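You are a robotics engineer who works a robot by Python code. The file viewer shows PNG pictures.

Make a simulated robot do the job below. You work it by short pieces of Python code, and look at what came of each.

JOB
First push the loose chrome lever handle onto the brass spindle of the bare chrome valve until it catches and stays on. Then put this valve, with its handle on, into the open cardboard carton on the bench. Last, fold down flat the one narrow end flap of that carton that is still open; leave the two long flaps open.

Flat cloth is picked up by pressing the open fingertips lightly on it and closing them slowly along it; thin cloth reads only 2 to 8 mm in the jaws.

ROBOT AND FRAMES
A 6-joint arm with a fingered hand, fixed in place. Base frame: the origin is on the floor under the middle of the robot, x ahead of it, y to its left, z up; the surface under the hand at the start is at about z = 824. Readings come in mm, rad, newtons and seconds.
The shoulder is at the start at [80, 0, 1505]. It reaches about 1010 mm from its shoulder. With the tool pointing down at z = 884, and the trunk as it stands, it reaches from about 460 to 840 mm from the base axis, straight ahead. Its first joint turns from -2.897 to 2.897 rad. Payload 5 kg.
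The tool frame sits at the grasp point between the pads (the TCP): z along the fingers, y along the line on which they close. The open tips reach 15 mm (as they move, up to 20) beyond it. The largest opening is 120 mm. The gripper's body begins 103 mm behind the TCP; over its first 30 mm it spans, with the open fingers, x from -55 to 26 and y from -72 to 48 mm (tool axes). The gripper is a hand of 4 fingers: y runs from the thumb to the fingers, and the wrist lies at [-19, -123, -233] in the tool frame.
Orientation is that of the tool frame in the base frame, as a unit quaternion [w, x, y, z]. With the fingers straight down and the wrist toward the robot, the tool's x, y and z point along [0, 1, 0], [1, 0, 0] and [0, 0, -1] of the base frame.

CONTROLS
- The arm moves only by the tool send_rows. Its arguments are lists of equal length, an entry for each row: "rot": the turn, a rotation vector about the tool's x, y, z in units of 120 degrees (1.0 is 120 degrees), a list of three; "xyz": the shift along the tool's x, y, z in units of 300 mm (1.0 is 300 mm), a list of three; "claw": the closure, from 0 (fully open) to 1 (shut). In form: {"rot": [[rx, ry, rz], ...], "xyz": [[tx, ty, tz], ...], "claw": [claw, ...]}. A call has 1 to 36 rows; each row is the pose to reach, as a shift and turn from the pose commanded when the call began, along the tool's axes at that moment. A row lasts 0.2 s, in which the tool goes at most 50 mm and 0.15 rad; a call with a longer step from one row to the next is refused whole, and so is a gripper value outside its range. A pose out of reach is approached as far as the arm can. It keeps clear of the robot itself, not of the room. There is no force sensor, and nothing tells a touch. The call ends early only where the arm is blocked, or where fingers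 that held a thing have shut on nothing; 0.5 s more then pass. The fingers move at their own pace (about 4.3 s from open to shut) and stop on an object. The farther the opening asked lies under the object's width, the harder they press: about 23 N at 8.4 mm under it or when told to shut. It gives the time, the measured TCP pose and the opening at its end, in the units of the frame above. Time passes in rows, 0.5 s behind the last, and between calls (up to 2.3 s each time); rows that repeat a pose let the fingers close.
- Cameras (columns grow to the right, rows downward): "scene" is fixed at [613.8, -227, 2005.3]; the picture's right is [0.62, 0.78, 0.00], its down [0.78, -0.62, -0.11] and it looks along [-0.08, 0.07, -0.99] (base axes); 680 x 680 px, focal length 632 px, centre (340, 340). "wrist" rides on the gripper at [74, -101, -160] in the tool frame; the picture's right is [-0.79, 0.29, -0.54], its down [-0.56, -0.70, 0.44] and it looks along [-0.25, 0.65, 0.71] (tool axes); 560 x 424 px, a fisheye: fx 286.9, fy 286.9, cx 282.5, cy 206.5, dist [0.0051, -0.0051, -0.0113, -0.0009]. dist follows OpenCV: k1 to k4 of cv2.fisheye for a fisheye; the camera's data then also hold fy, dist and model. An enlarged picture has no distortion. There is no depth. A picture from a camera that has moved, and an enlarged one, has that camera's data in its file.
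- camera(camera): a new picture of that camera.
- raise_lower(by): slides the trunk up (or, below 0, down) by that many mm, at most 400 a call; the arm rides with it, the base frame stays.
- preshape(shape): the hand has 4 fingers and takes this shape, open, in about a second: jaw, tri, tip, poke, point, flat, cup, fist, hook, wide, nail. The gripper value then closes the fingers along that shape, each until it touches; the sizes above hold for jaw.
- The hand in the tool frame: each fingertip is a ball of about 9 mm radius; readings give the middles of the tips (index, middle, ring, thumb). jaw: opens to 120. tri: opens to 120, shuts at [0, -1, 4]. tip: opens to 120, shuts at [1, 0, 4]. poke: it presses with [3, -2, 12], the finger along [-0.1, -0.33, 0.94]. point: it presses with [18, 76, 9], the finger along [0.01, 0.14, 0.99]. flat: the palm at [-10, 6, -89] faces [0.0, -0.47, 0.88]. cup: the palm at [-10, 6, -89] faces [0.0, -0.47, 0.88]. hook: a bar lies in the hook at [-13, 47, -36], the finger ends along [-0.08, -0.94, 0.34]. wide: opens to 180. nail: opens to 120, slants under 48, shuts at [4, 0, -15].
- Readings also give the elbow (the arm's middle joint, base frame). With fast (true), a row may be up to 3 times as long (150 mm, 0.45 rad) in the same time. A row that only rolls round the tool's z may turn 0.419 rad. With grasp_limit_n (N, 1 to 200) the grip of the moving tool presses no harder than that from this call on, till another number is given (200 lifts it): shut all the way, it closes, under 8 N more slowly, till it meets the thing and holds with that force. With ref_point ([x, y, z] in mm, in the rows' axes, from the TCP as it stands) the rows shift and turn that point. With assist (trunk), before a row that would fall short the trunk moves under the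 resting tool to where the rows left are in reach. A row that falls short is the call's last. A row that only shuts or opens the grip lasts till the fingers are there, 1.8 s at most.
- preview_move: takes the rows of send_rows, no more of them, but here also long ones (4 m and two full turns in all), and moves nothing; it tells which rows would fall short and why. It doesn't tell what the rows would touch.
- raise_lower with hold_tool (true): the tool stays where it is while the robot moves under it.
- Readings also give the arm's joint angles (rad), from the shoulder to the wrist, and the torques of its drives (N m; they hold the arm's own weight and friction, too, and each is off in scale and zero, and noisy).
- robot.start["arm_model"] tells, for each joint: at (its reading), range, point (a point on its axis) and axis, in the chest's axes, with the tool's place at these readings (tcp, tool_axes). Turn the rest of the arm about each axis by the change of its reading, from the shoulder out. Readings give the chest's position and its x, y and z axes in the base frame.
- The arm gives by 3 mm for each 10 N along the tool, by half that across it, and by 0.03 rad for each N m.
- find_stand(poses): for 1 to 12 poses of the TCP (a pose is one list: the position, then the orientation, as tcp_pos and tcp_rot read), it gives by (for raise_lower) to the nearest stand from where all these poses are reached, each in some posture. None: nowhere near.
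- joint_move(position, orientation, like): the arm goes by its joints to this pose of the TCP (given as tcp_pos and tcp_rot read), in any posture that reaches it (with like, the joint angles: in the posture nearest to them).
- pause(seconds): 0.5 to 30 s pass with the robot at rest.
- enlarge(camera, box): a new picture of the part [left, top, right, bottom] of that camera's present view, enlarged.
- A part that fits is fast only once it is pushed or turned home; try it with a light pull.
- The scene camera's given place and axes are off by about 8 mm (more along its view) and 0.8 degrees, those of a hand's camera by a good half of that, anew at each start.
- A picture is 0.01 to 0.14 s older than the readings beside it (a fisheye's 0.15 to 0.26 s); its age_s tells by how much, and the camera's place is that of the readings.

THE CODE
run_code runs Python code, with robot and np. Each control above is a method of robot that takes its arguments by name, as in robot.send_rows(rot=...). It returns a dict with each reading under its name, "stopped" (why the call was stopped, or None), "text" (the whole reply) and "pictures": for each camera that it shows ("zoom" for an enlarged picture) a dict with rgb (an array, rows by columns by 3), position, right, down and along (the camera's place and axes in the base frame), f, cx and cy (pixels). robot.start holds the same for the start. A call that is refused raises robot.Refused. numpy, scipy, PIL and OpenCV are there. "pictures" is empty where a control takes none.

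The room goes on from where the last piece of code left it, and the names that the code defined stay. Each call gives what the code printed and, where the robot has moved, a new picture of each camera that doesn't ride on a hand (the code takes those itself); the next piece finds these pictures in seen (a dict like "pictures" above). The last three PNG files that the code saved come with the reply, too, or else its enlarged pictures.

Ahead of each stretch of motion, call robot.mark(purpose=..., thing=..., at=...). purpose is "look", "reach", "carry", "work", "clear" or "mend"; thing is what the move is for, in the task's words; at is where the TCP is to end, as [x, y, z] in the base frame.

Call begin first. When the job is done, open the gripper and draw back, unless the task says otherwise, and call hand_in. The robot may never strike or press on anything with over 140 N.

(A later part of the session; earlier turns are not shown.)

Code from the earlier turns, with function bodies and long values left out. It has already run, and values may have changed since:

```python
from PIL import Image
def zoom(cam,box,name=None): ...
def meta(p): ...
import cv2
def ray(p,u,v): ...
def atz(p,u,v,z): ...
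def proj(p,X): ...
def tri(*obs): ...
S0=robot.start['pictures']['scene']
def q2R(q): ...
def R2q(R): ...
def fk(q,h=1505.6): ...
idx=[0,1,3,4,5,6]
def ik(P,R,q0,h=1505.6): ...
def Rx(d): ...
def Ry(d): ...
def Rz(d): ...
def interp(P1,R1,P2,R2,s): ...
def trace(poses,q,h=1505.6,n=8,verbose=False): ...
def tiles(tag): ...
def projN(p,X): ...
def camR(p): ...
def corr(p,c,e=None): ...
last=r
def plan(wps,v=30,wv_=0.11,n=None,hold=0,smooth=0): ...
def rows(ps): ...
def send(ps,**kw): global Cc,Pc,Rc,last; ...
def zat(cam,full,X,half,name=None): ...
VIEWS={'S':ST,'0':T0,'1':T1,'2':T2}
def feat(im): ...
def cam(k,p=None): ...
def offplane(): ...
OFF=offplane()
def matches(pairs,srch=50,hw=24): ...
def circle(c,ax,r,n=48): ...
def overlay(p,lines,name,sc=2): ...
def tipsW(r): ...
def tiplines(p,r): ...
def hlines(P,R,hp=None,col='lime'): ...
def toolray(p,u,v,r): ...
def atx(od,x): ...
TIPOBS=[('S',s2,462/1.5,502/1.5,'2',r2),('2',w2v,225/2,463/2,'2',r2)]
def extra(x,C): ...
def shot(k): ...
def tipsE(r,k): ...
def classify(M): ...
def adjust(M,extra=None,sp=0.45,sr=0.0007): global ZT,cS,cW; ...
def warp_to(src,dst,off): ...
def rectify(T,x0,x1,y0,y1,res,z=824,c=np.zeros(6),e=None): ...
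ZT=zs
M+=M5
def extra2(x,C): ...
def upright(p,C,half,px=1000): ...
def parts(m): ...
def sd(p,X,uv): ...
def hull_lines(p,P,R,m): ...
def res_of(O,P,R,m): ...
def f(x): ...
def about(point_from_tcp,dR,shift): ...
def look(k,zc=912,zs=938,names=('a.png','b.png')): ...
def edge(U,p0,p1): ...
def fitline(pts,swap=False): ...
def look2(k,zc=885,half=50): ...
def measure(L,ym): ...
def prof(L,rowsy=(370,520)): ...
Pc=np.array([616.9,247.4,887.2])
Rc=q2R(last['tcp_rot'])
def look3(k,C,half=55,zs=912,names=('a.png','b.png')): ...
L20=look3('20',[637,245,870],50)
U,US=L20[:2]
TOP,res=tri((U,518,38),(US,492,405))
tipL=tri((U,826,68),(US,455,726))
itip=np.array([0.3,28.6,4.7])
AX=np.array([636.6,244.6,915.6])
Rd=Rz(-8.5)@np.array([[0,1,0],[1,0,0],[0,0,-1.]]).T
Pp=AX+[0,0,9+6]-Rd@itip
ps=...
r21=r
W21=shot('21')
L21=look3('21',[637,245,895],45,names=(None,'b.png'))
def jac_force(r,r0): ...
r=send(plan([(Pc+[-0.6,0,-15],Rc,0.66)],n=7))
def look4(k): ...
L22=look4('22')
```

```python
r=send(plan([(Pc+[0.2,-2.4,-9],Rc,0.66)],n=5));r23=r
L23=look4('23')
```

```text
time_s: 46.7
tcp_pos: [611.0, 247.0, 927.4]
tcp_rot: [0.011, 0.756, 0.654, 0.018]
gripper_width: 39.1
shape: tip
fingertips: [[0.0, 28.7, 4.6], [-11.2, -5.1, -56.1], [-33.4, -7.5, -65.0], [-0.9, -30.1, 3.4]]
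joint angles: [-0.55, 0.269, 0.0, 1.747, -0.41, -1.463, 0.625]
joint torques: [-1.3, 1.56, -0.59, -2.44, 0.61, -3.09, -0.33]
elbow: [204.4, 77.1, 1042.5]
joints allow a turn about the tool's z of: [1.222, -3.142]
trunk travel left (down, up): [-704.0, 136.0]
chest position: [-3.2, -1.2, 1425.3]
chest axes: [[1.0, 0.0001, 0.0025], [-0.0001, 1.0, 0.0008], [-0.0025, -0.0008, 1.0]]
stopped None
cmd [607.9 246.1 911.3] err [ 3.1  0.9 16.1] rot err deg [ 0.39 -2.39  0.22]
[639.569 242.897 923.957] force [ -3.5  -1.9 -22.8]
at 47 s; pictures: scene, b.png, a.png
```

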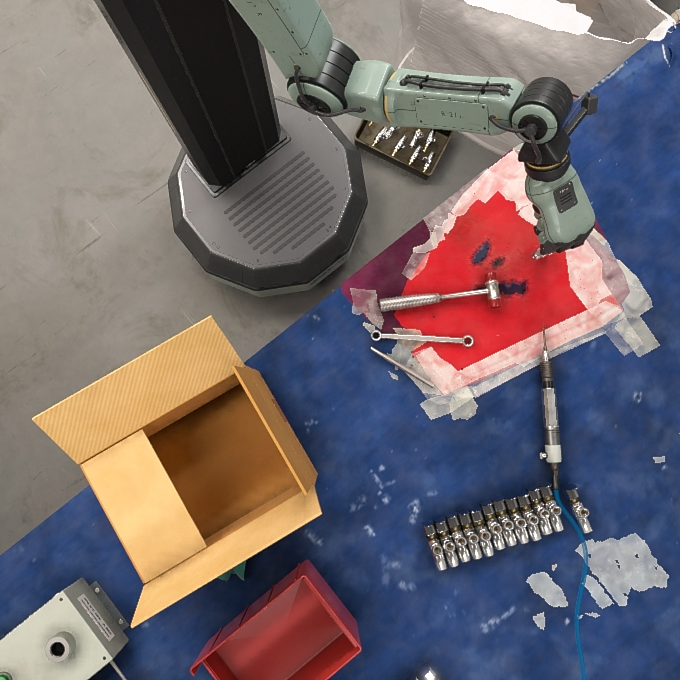

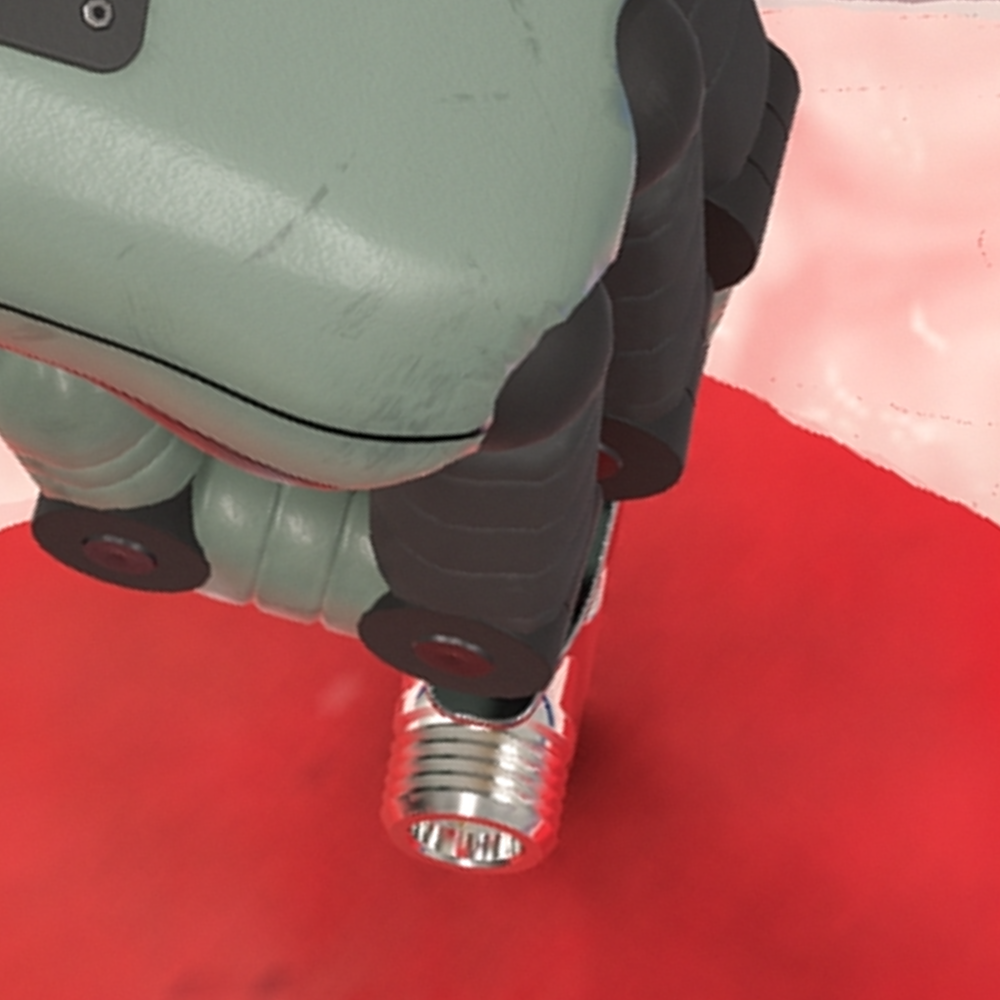

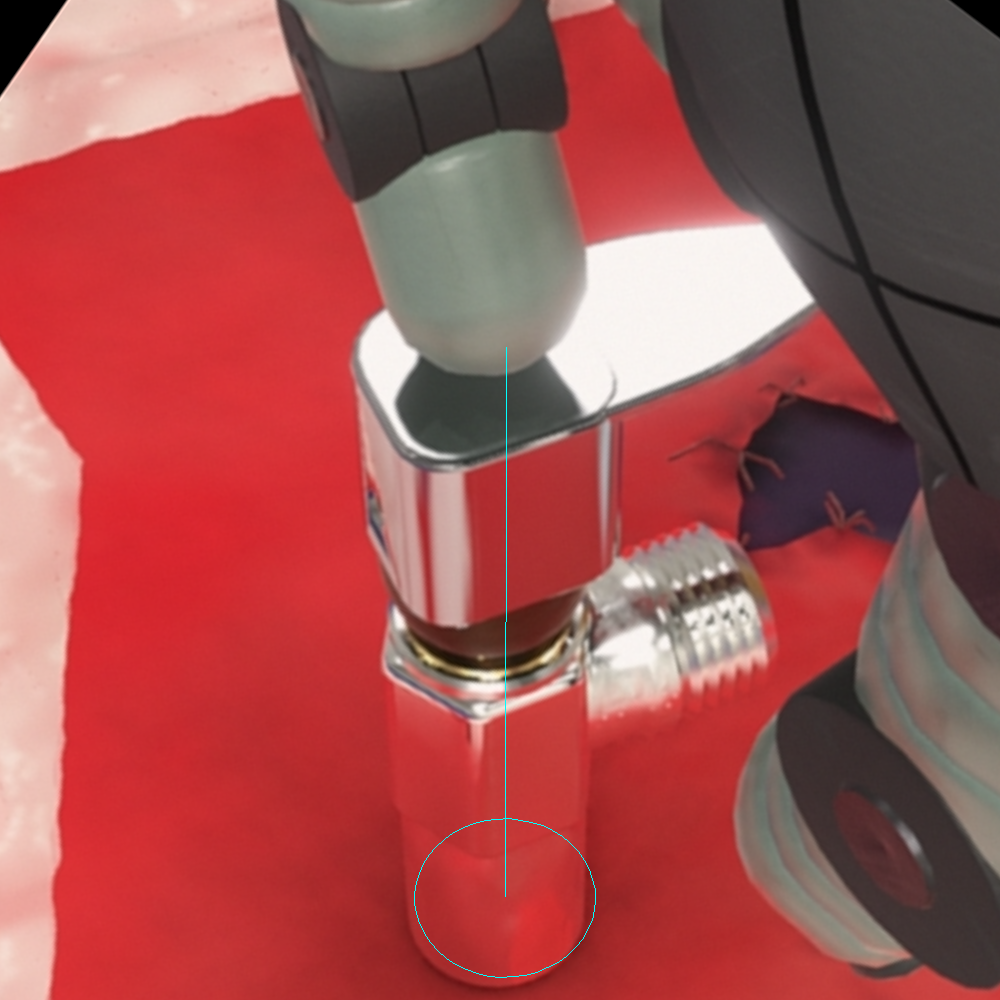

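```python
zf=zoom('scene',[555,482,607,534])
pf=cam('S',zf)
Cf=atz(cam('S',S0),581,508,830);print(Cf)
UF=upright(pf,Cf,50);Image.fromarray(UF['rgb']).save('a.png')
ims=[]
for k,L in (('21',L21),('22',L22),('23',L23)):
    U=upright(cam(k,L[2]),[636,244,895],25,px=600);ims.append(U['rgb']);print(U['position'])
Image.fromarray(np.hstack(ims)).save('b.png')
```

```text
[1037.656   -3.862  830.   ]
[ 518.444  334.788 1095.766]
[ 517.458  334.687 1086.472]
[ 515.684  333.593 1083.661]
at 47 s; pictures: a.png, b.png
```

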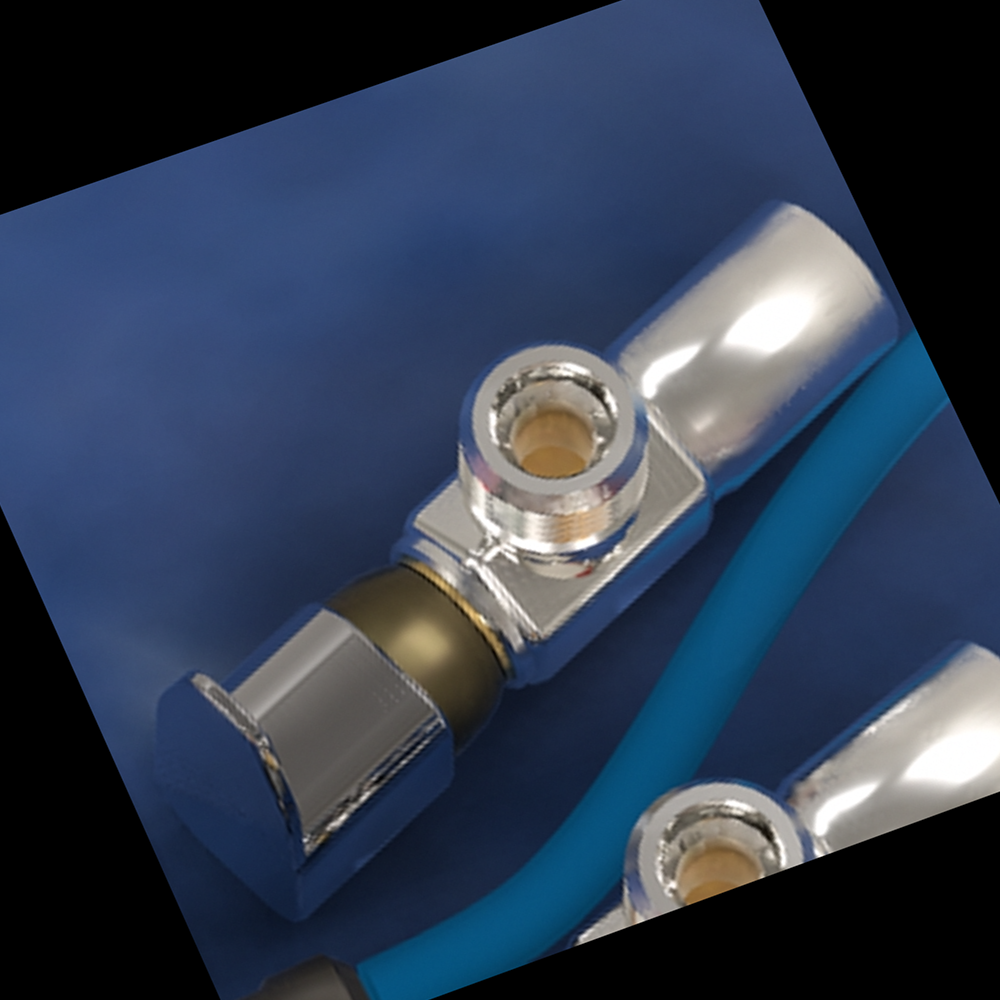

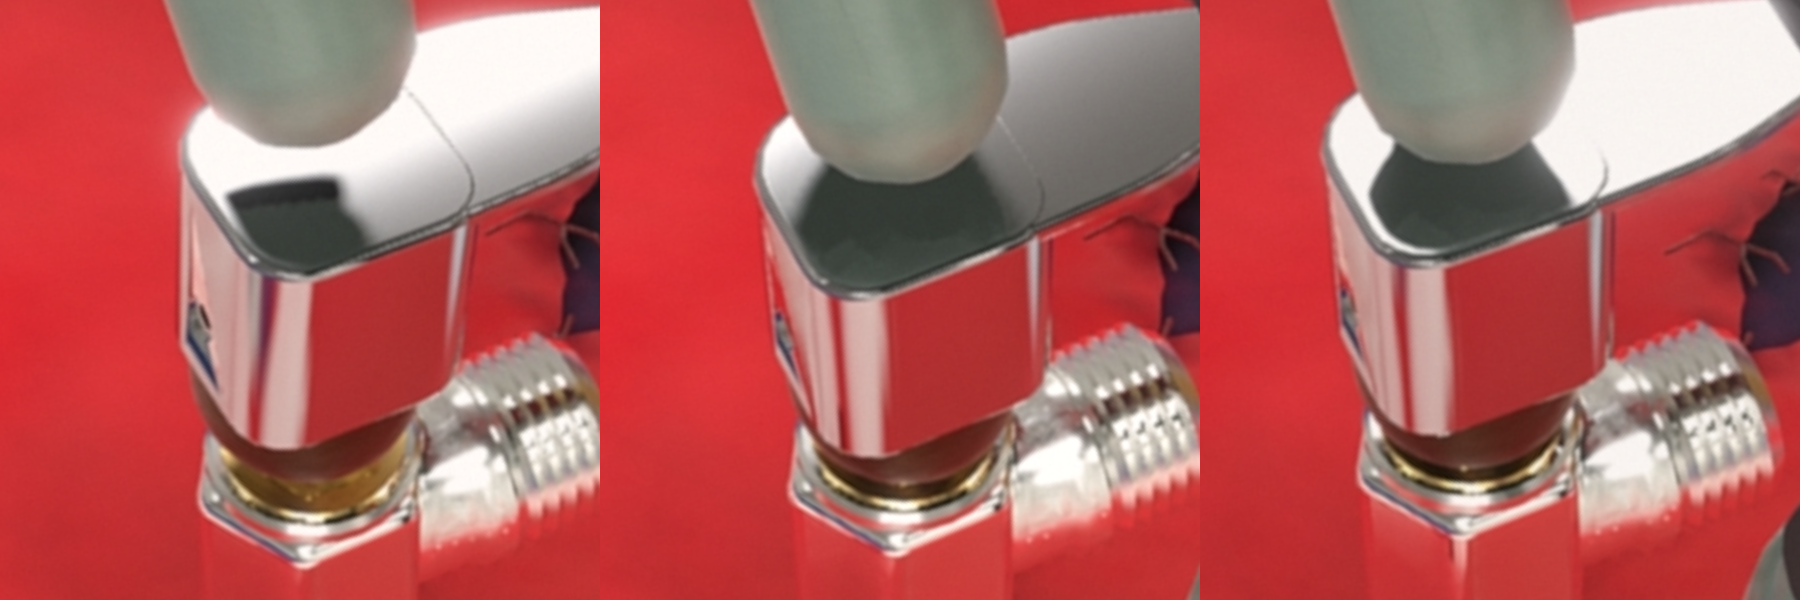

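```python
r=send(plan([(Pc+[-3.5,0.3,-1],Rc,0.66),(Pc+[-6.0,0.3,-7],Rc,0.66)],n=6));r24=r
L24=look4('24')
def strip(*KL):
    ims=[]
    for k,L in KL: ims.append(upright(cam(k,L[2]),[636,244,895],25,px=600)['rgb'])
    Image.fromarray(np.hstack(ims)).save('c.png')
strip(('23',L23),('24',L24))
```

```text
time_s: 48.5
tcp_pos: [606.6, 248.0, 925.9]
tcp_rot: [0.015, 0.756, 0.654, 0.023]
gripper_width: 41.6
shape: tip
fingertips: [[0.0, 31.2, 4.8], [-11.2, -5.1, -56.1], [-33.4, -7.5, -65.0], [0.1, -32.1, 3.1]]
joint angles: [-0.56, 0.251, 0.0, 1.761, -0.424, -1.449, 0.641]
joint torques: [-1.66, -4.5, -0.15, -7.45, 1.73, -4.59, -0.55]
elbow: [197.3, 76.1, 1042.8]
joints allow a turn about the tool's z of: [1.222, -3.142]
trunk travel left (down, up): [-704.0, 136.0]
chest position: [-4.9, -1.8, 1425.2]
chest axes: [[1.0, 0.0, 0.0031], [0.0, 1.0, 0.0011], [-0.0031, -0.0011, 1.0]]
stopped None
cmd [601.9 246.4 904.3] err [ 4.7  1.6 21.6] rot err deg [ 0.42 -3.12  0.22]
[637.691 243.539 922.753] force [ -3.7  -1.2 -33.3]
at 48 s; pictures: scene, b.png, a.png, c.png
```

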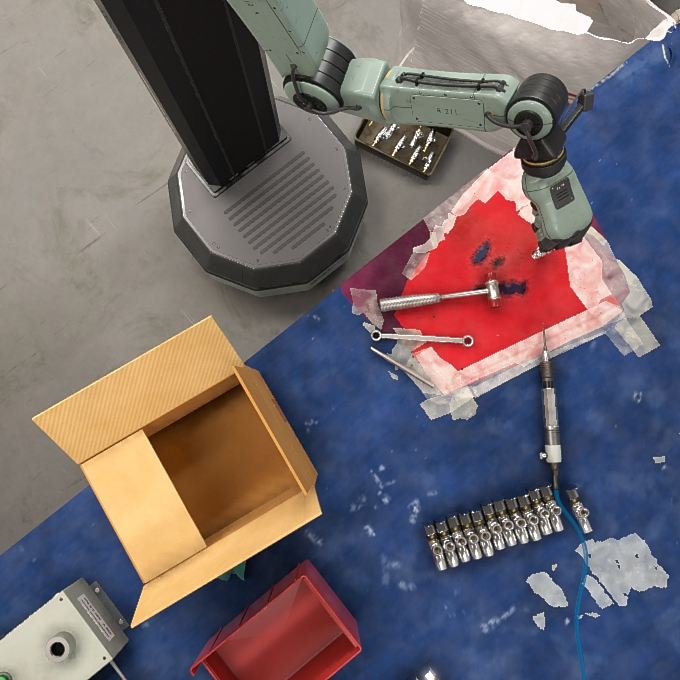

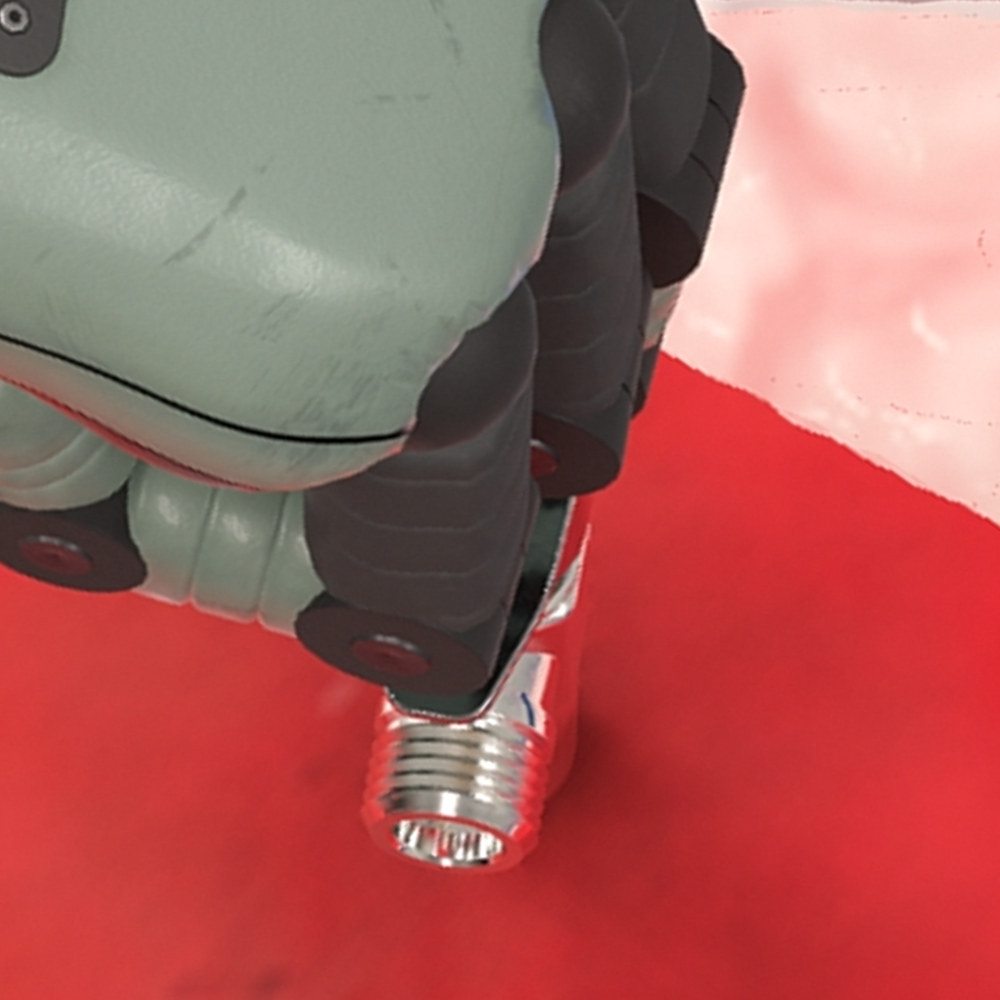

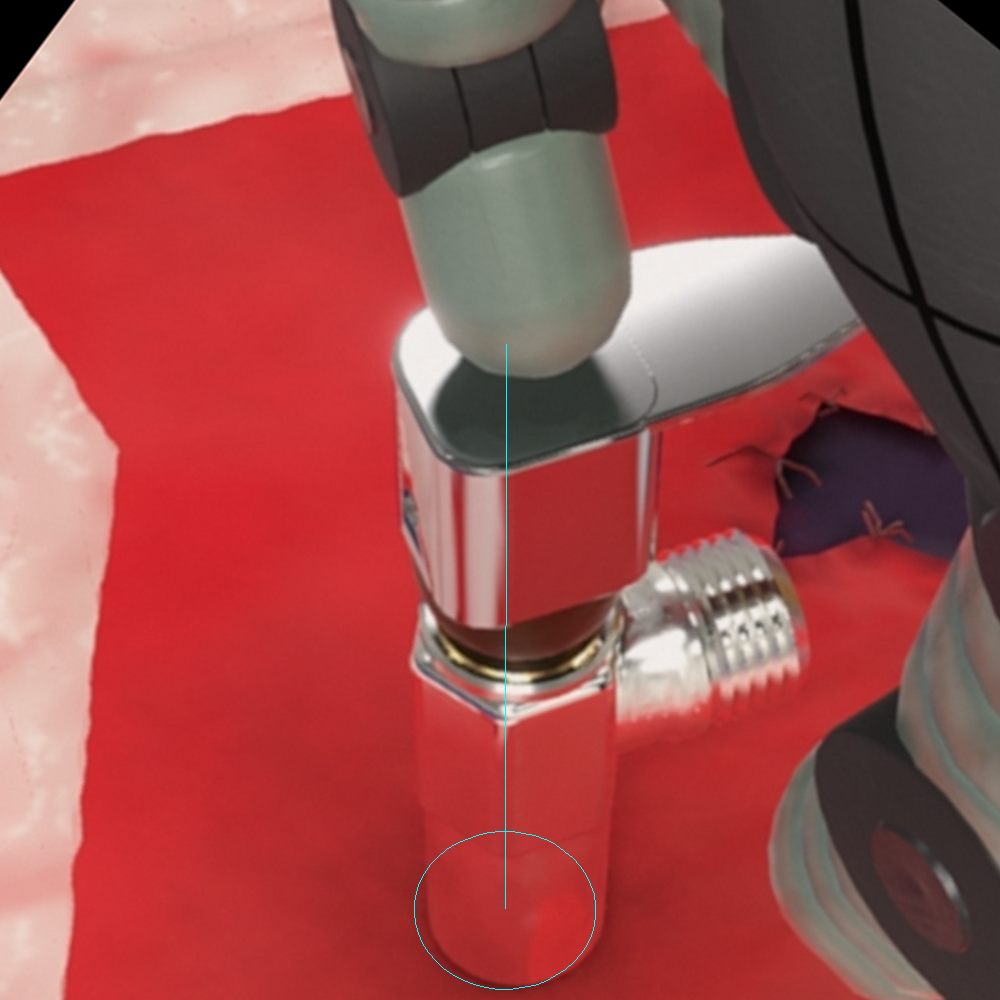

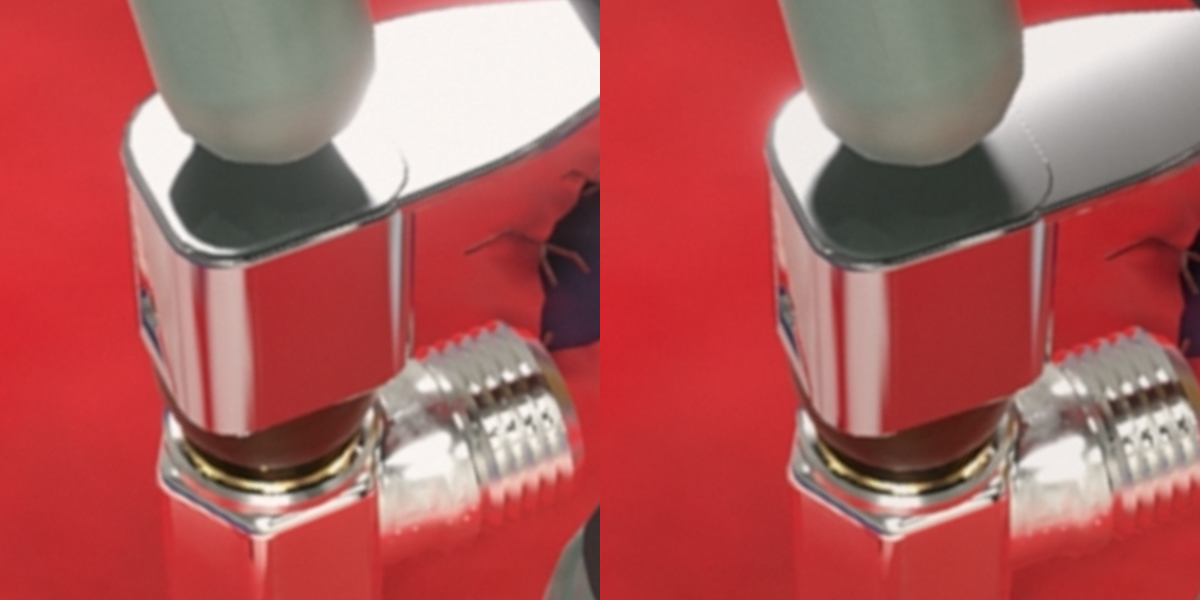

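```python
r=send(plan([([604.0,246.8,911.3],Rc,0.66),([606.8,247.3,920.3],Rc,0.66),([607.0,248.2,928.5],Rc,0.66),([608.3,248.5,935.3],Rc,0.66)],n=9));r25=r
L25=look4('25')
strip(('21',L21),('24',L24),('25',L25))
```

```text
time_s: 50.7
tcp_pos: [608.0, 249.5, 937.1]
tcp_rot: [-0.001, 0.757, 0.654, -0.002]
gripper_width: 40.5
shape: tip
fingertips: [[-0.2, 30.0, 5.3], [-10.4, -4.1, -56.2], [-33.4, -7.5, -65.0], [0.1, -32.1, 3.1]]
joint angles: [-0.55, 0.295, 0.0, 1.759, -0.396, -1.536, 0.602]
joint torques: [-1.25, 19.34, 0.3, 7.96, -0.83, 0.9, 0.0]
elbow: [210.8, 82.3, 1044.6]
joints allow a turn about the tool's z of: [1.047, -2.618]
trunk travel left (down, up): [-704.0, 136.0]
chest position: [-0.1, 0.7, 1425.2]
chest axes: [[1.0, 0.0, 0.0], [0.0, 1.0, -0.0001], [0.0, 0.0001, 1.0]]
stopped None
cmd [608.3 248.5 935.3] err [-0.3  1.   1.8] rot err deg [-0.06  0.25  0.15]
[637.63  244.94  931.677] force [-0.3  0.4  0.8]
at 51 s; pictures: scene, b.png, a.png, c.png
```

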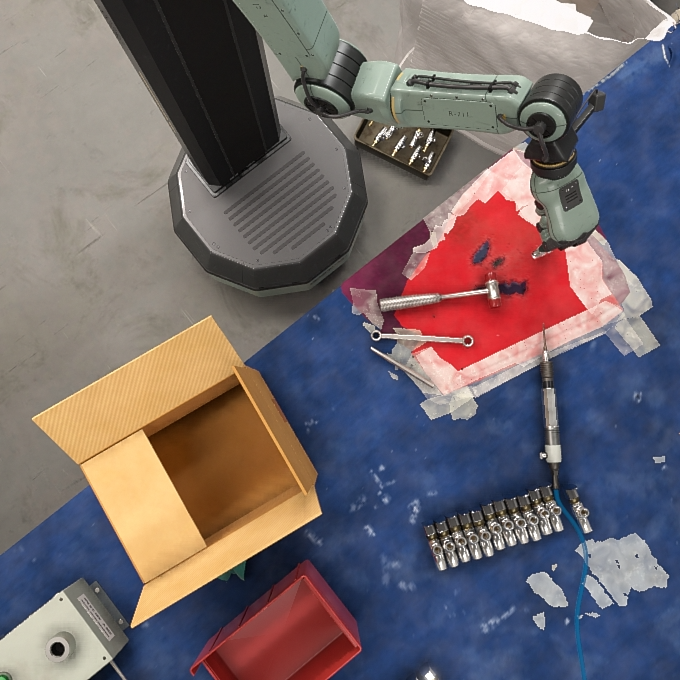

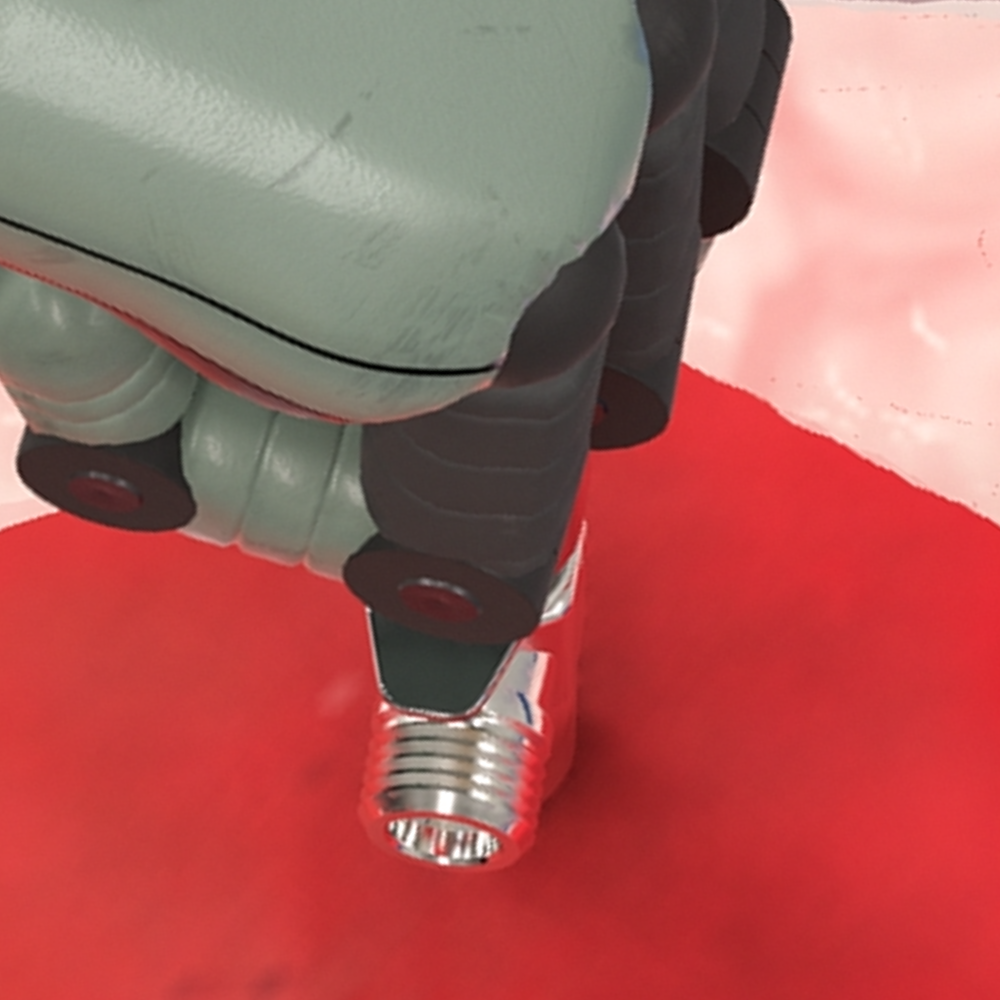

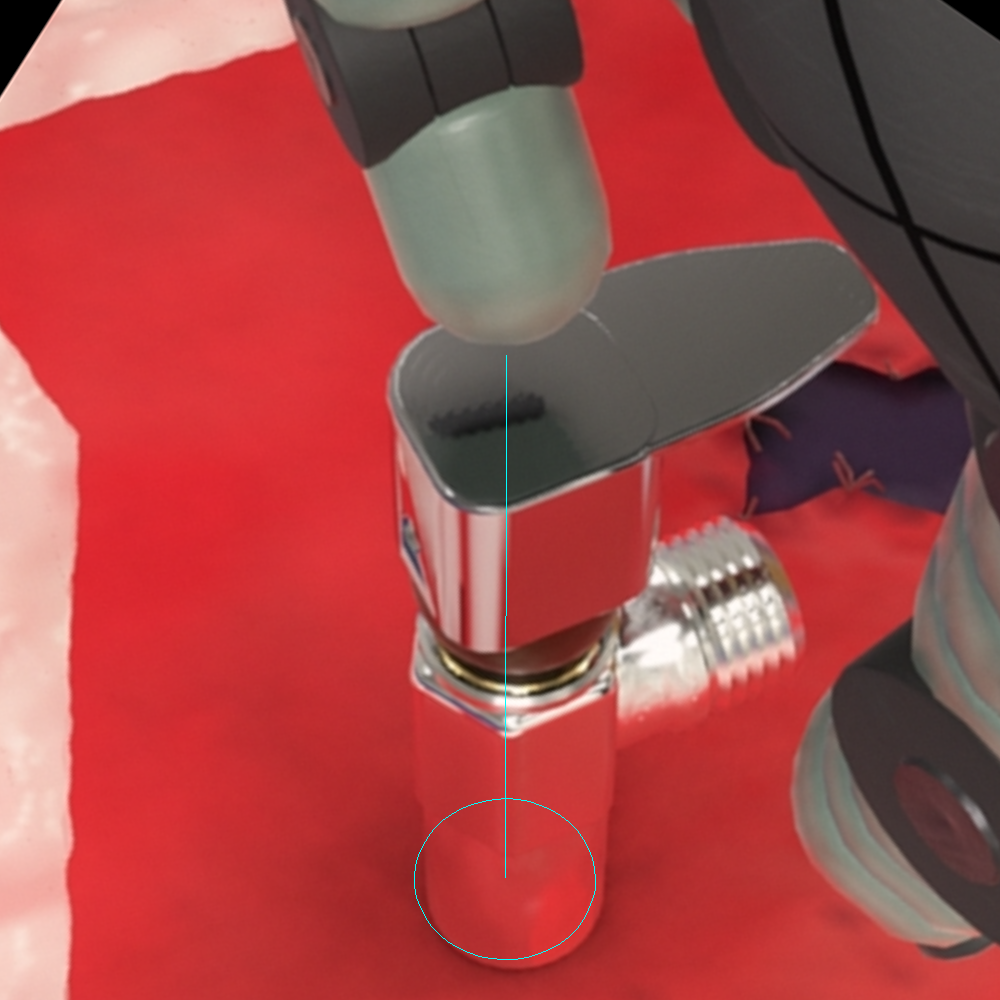

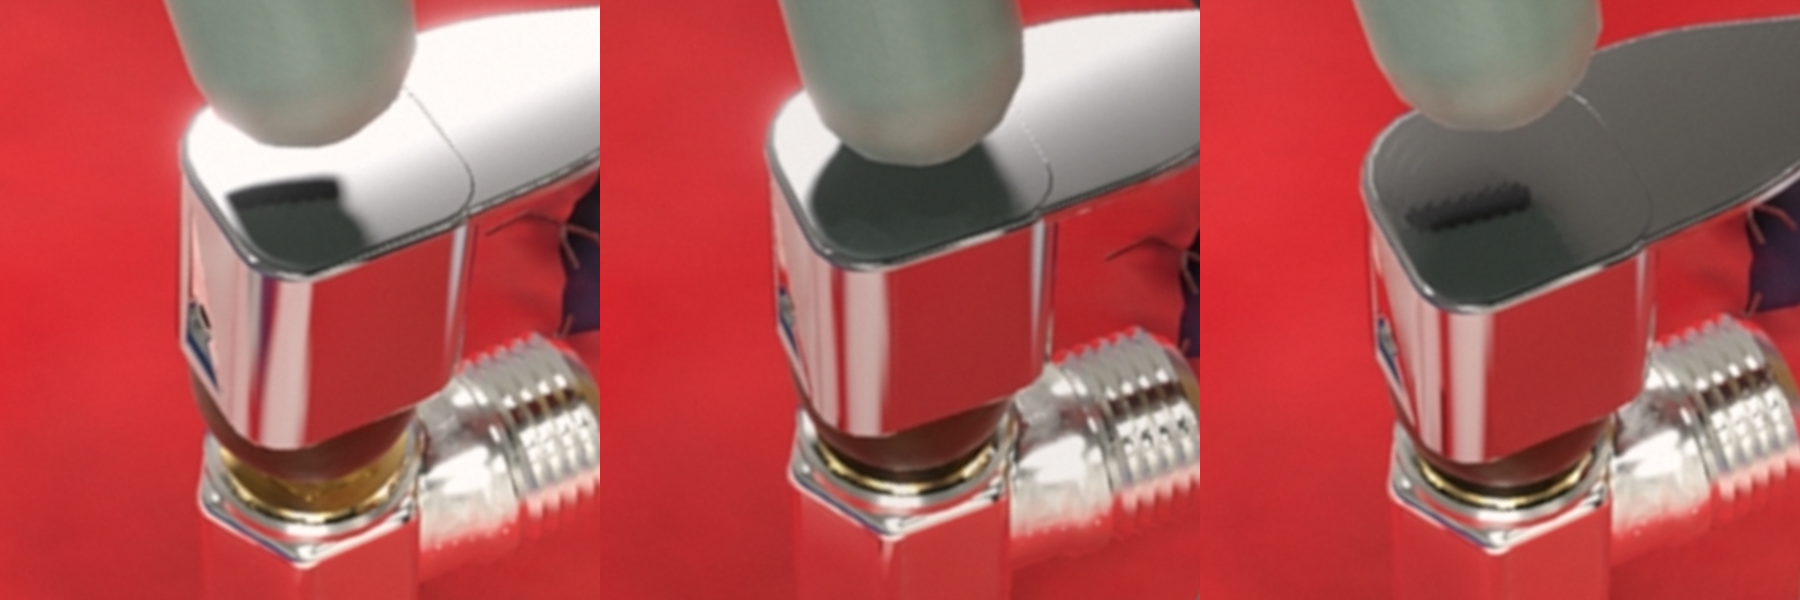

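```python
robot.mark(purpose='reach',thing='chrome valve with its handle on',at=[637,241,908])
Pg2=np.array([636.7,240.8,907.9])
r=send(plan([([636.2,241,932],Rd,0.66),(Pg2,Rd,0.70)],v=11,smooth=0.7));r26=r
L26=look3('26',[637,245,890],45,names=(None,'b.png'))
overlay(L26[0],tiplines(L26[0],r),'a.png',1);print(tipsW(r))
```

```text
time_s: 52.6
tcp_pos: [636.3, 241.8, 909.9]
tcp_rot: [-0.001, 0.757, 0.654, -0.002]
gripper_width: 37.3
shape: tip
fingertips: [[0.9, 28.2, 5.9], [-11.7, -5.4, -56.4], [-33.4, -7.5, -65.0], [-0.5, -28.4, 3.0]]
joint angles: [-0.506, 0.321, 0.0, 1.635, -0.377, -1.429, 0.604]
joint torques: [-1.65, 19.7, 0.31, 8.71, -0.97, 0.95, 0.1]
elbow: [223.9, 80.7, 1050.7]
joints allow a turn about the tool's z of: [1.745, -2.618]
trunk travel left (down, up): [-704.0, 136.0]
chest position: [0.1, 0.6, 1425.2]
chest axes: [[1.0, 0.0, -0.0001], [0.0, 1.0, -0.0001], [0.0001, 0.0001, 1.0]]
stopped None
cmd [636.7 240.8 907.9] err [-0.4  1.   2. ] rot err deg [-0.06  0.25  0.15]
[[664.306 238.589 903.882]
 [629.503 231.07  966.342]
 [624.311 209.915 974.988]
 [608.116 245.426 907.018]]
at 53 s; pictures: scene, b.png, a.png
```

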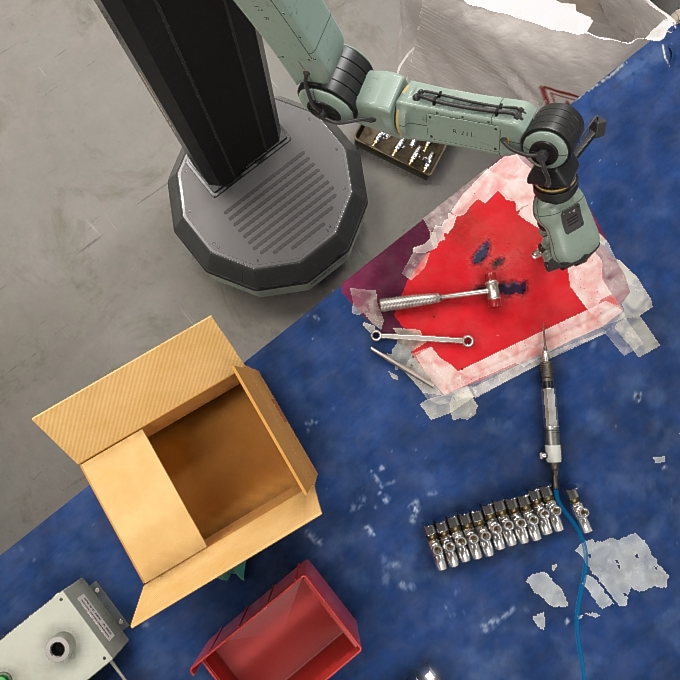

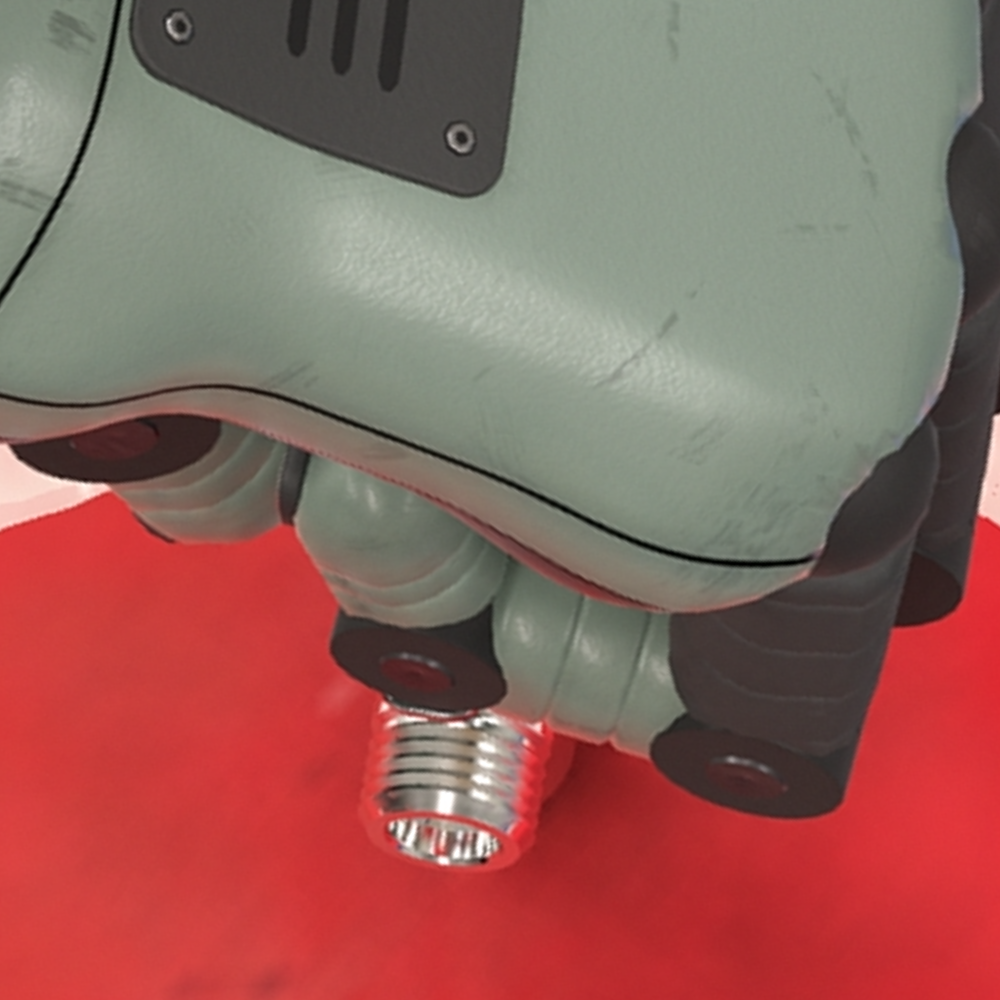

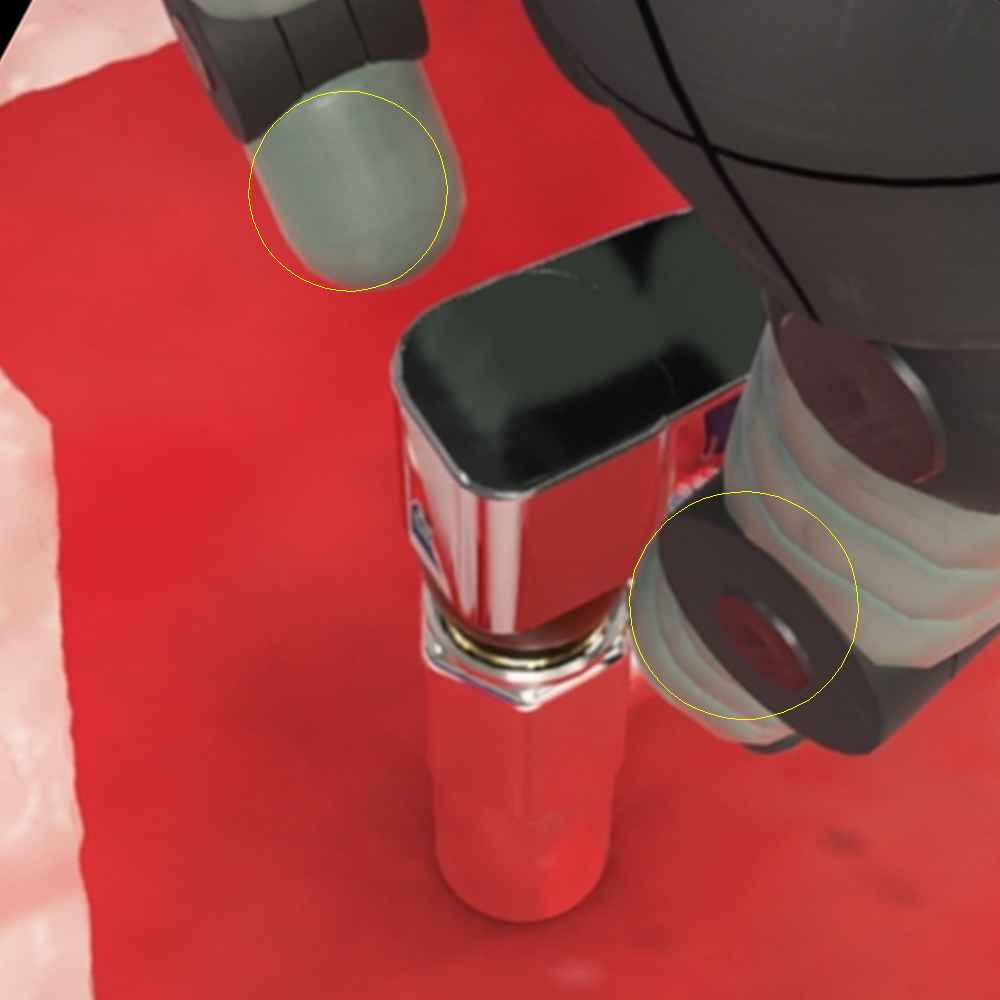

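```python
W26=shot('26')
def offplane2():
    m=OFF.copy();cv2.line(m,(585*2,195*2),(545*2,265*2),1,130);return m
OFF=offplane2()
zs=ZT;ZT=824
M2=matches([('S','26'),('1','26'),('21','26'),('S','21'),('1','21'),('S','20'),('5','20')],srch=20);ZT=zs
for k in ('6',): VIEWS.pop(k,None)
M+=M2
TIPOBS+= [('26',L26[2],*proj(cam('26',L26[2]),ray(L26[0],365,192)[0]+200*ray(L26[0],365,192)[1]),'26',r26)]
RAW=adjust(M,extra2,sp=0.9,sr=0.002)
U=upright(cam('26',L26[2]),[637,245,890],45)
def re(k,L,i,u,v):
    # pixel of an upright view -> pixel of the raw zoom under the present calibration
    return None
U20=upright(cam('20',L20[2]),[637,245,870],50);US20=upright(cam('S',L20[3]),[637,235,912],50)
Image.fromarray(np.hstack([U20['rgb'],US20['rgb']])).save('b.png')
T=tipsE(r26,'26');print(T)
overlay(U,[(circle(t,t-U['position'],9),'yellow') for t in T[[0,3]]]+[(T[[0,3]],'yellow'),(circle([635.3,244.6,912.6],[0,0,1],10.4),'cyan'),(circle([636.4,244.6,824.8],[0,0,1],10),'cyan')],'a.png',1);
```

```text
S 26 101
1 26 150
21 26 168
S 21 98
1 21 143
S 20 49
5 20 123
cS [-0.693  3.513 12.314] [-0.279  0.316  0.439] 
cW [1.082 0.957 1.31 ] [-0.108 -0.572 -0.104] sd [0.231 0.258 0.663] [0.057 0.052 0.062] ZT 819.74 0.6
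0 [-0.457  0.755  0.02 ] [ 0.058 -0.029 -0.077]
1 [ 0.525  0.344 -1.506] [ 0.003  0.028 -0.04 ]
2 [-0.371 -0.162 -1.334] [-0.075  0.029  0.015]
3 [ 0.709 -0.053  1.386] [-0.035  0.083 -0.027]
4 [-0.148 -0.026  0.189] [-0.056 -0.024  0.131]
5 [-0.408 -1.077  0.078] [-0.026  0.128 -0.105]
20 [-1.155  0.245 -0.318] [-0.033 -0.031 -0.018]
21 [0.068 0.379 0.762] [-0.216 -0.296  0.215]
26 [ 1.193 -0.35   0.884] [ 0.019 -0.038 -0.052]
[[665.526 238.187 904.813]
 [630.674 230.68  967.248]
 [625.458 209.526 975.883]
 [609.339 245.075 907.915]]
at 53 s; pictures: b.png, a.png
```

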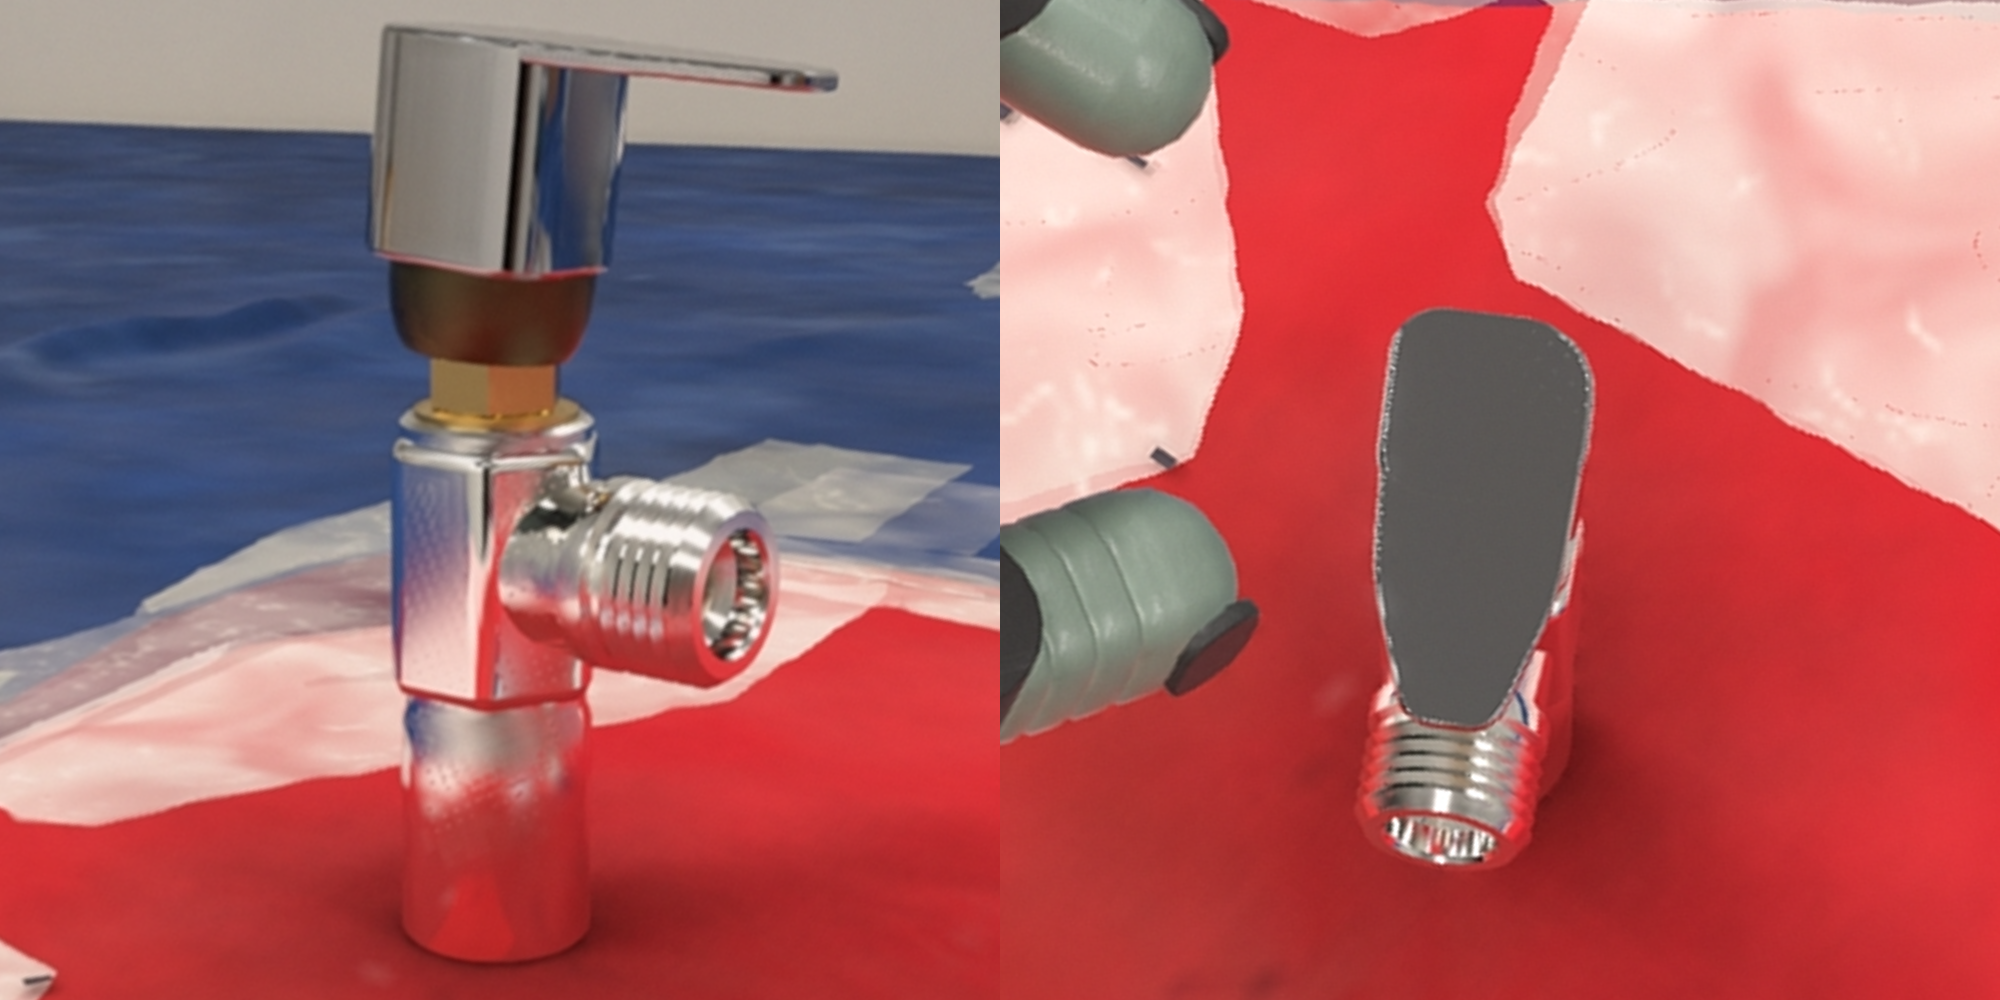

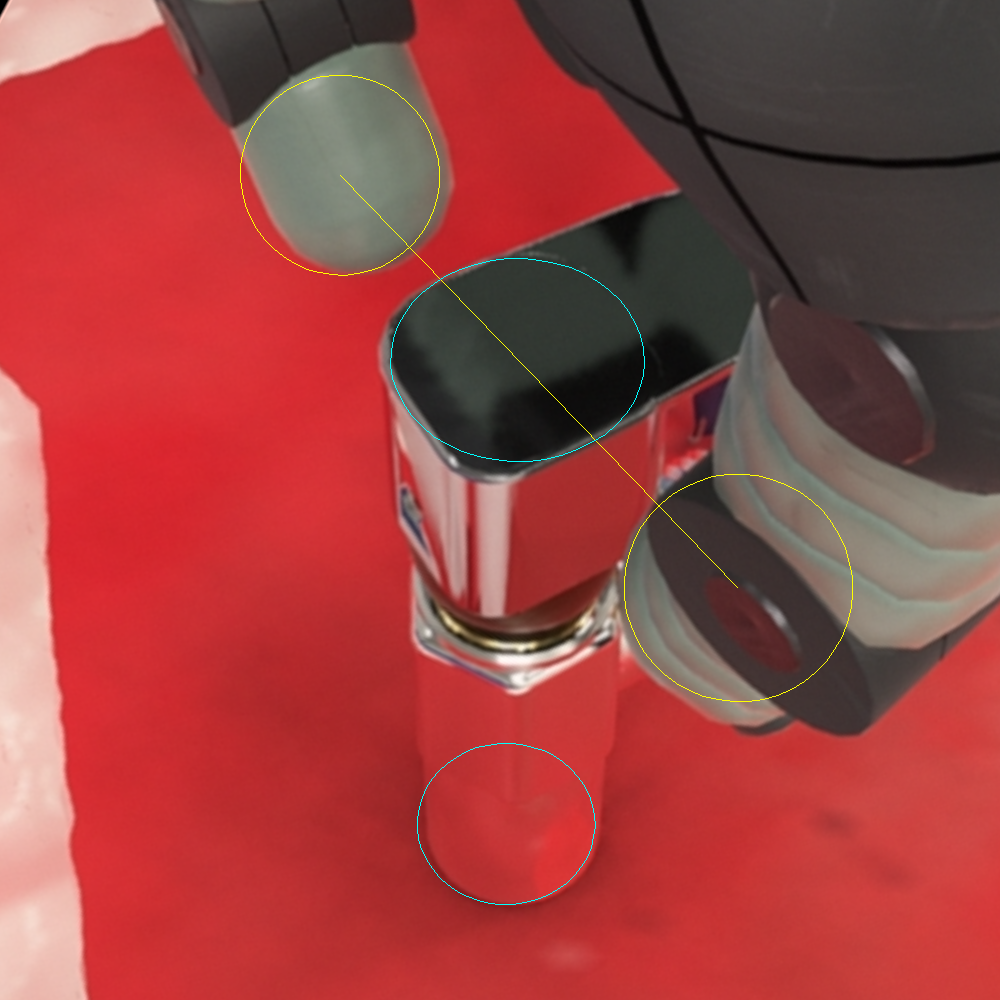

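```python
Pg2=Pc+[-0.8,1.3,-3.5]
r=send(plan([(Pg2,Rd,0.74)],n=2)+[(Pg2,Rd,1.0)]*2,grasp_limit_n=18);r27=r
L27=look3('27',[637,245,890],45,names=('a.png',None))
if 12<r['gripper_width']<24:
    robot.mark(purpose='work',thing='light pull on the chrome lever handle',at=(Pc+[0,0,20]).round().tolist())
    r=send(plan([(Pc+[0,0,20],Rd,1)],n=4));r28=r
    L28=look3('28',[637,245,910],45,names=('b.png',None),zs=932)
    Image.fromarray(L28[1]['rgb']).save('c.png')
```

```text
time_s: 54.8
tcp_pos: [635.6, 242.8, 904.8]
tcp_rot: [-0.001, 0.757, 0.654, -0.002]
gripper_width: 21.5
shape: tip
fingertips: [[1.7, 17.6, 3.8], [-11.4, -4.1, -66.6], [-33.7, -6.8, -73.1], [0.3, -17.4, 3.4]]
joint angles: [-0.51, 0.318, 0.0, 1.627, -0.379, -1.421, 0.609]
joint torques: [-0.39, 20.6, 0.43, 9.61, -0.94, 1.06, 0.07]
elbow: [224.8, 82.6, 1048.8]
joints allow a turn about the tool's z of: [1.745, -2.618]
trunk travel left (down, up): [-704.0, 136.0]
chest position: [0.2, 0.7, 1425.2]
chest axes: [[1.0, 0.0, -0.0002], [0.0, 1.0, -0.0001], [0.0002, 0.0001, 1.0]]
stopped None
cmd [635.9 242.1 904.4] err [-0.3  0.7  0.4] rot err deg [-0.06  0.25  0.15]
time_s: 56.1
tcp_pos: [635.5, 241.8, 924.8]
tcp_rot: [-0.001, 0.757, 0.654, -0.002]
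gripper_width: 21.5
shape: tip
fingertips: [[1.7, 17.6, 3.8], [-11.2, -3.0, -69.3], [-33.5, -4.7, -77.7], [0.3, -17.4, 3.4]]
joint angles: [-0.51, 0.332, 0.0, 1.667, -0.377, -1.471, 0.59]
joint torques: [-1.71, 20.32, 0.19, 8.68, -1.05, 0.93, -0.05]
elbow: [226.7, 82.6, 1052.9]
joints allow a turn about the tool's z of: [1.396, -2.793]
trunk travel left (down, up): [-704.0, 136.0]
chest position: [0.2, 0.7, 1425.2]
chest axes: [[1.0, 0.0, -0.0002], [0.0, 1.0, -0.0001], [0.0002, 0.0001, 1.0]]
stopped None
cmd [635.9 242.1 924.4] err [-0.4 -0.3  0.4] rot err deg [-0.06  0.25  0.15]
at 56 s; pictures: scene, a.png, b.png, c.png
```

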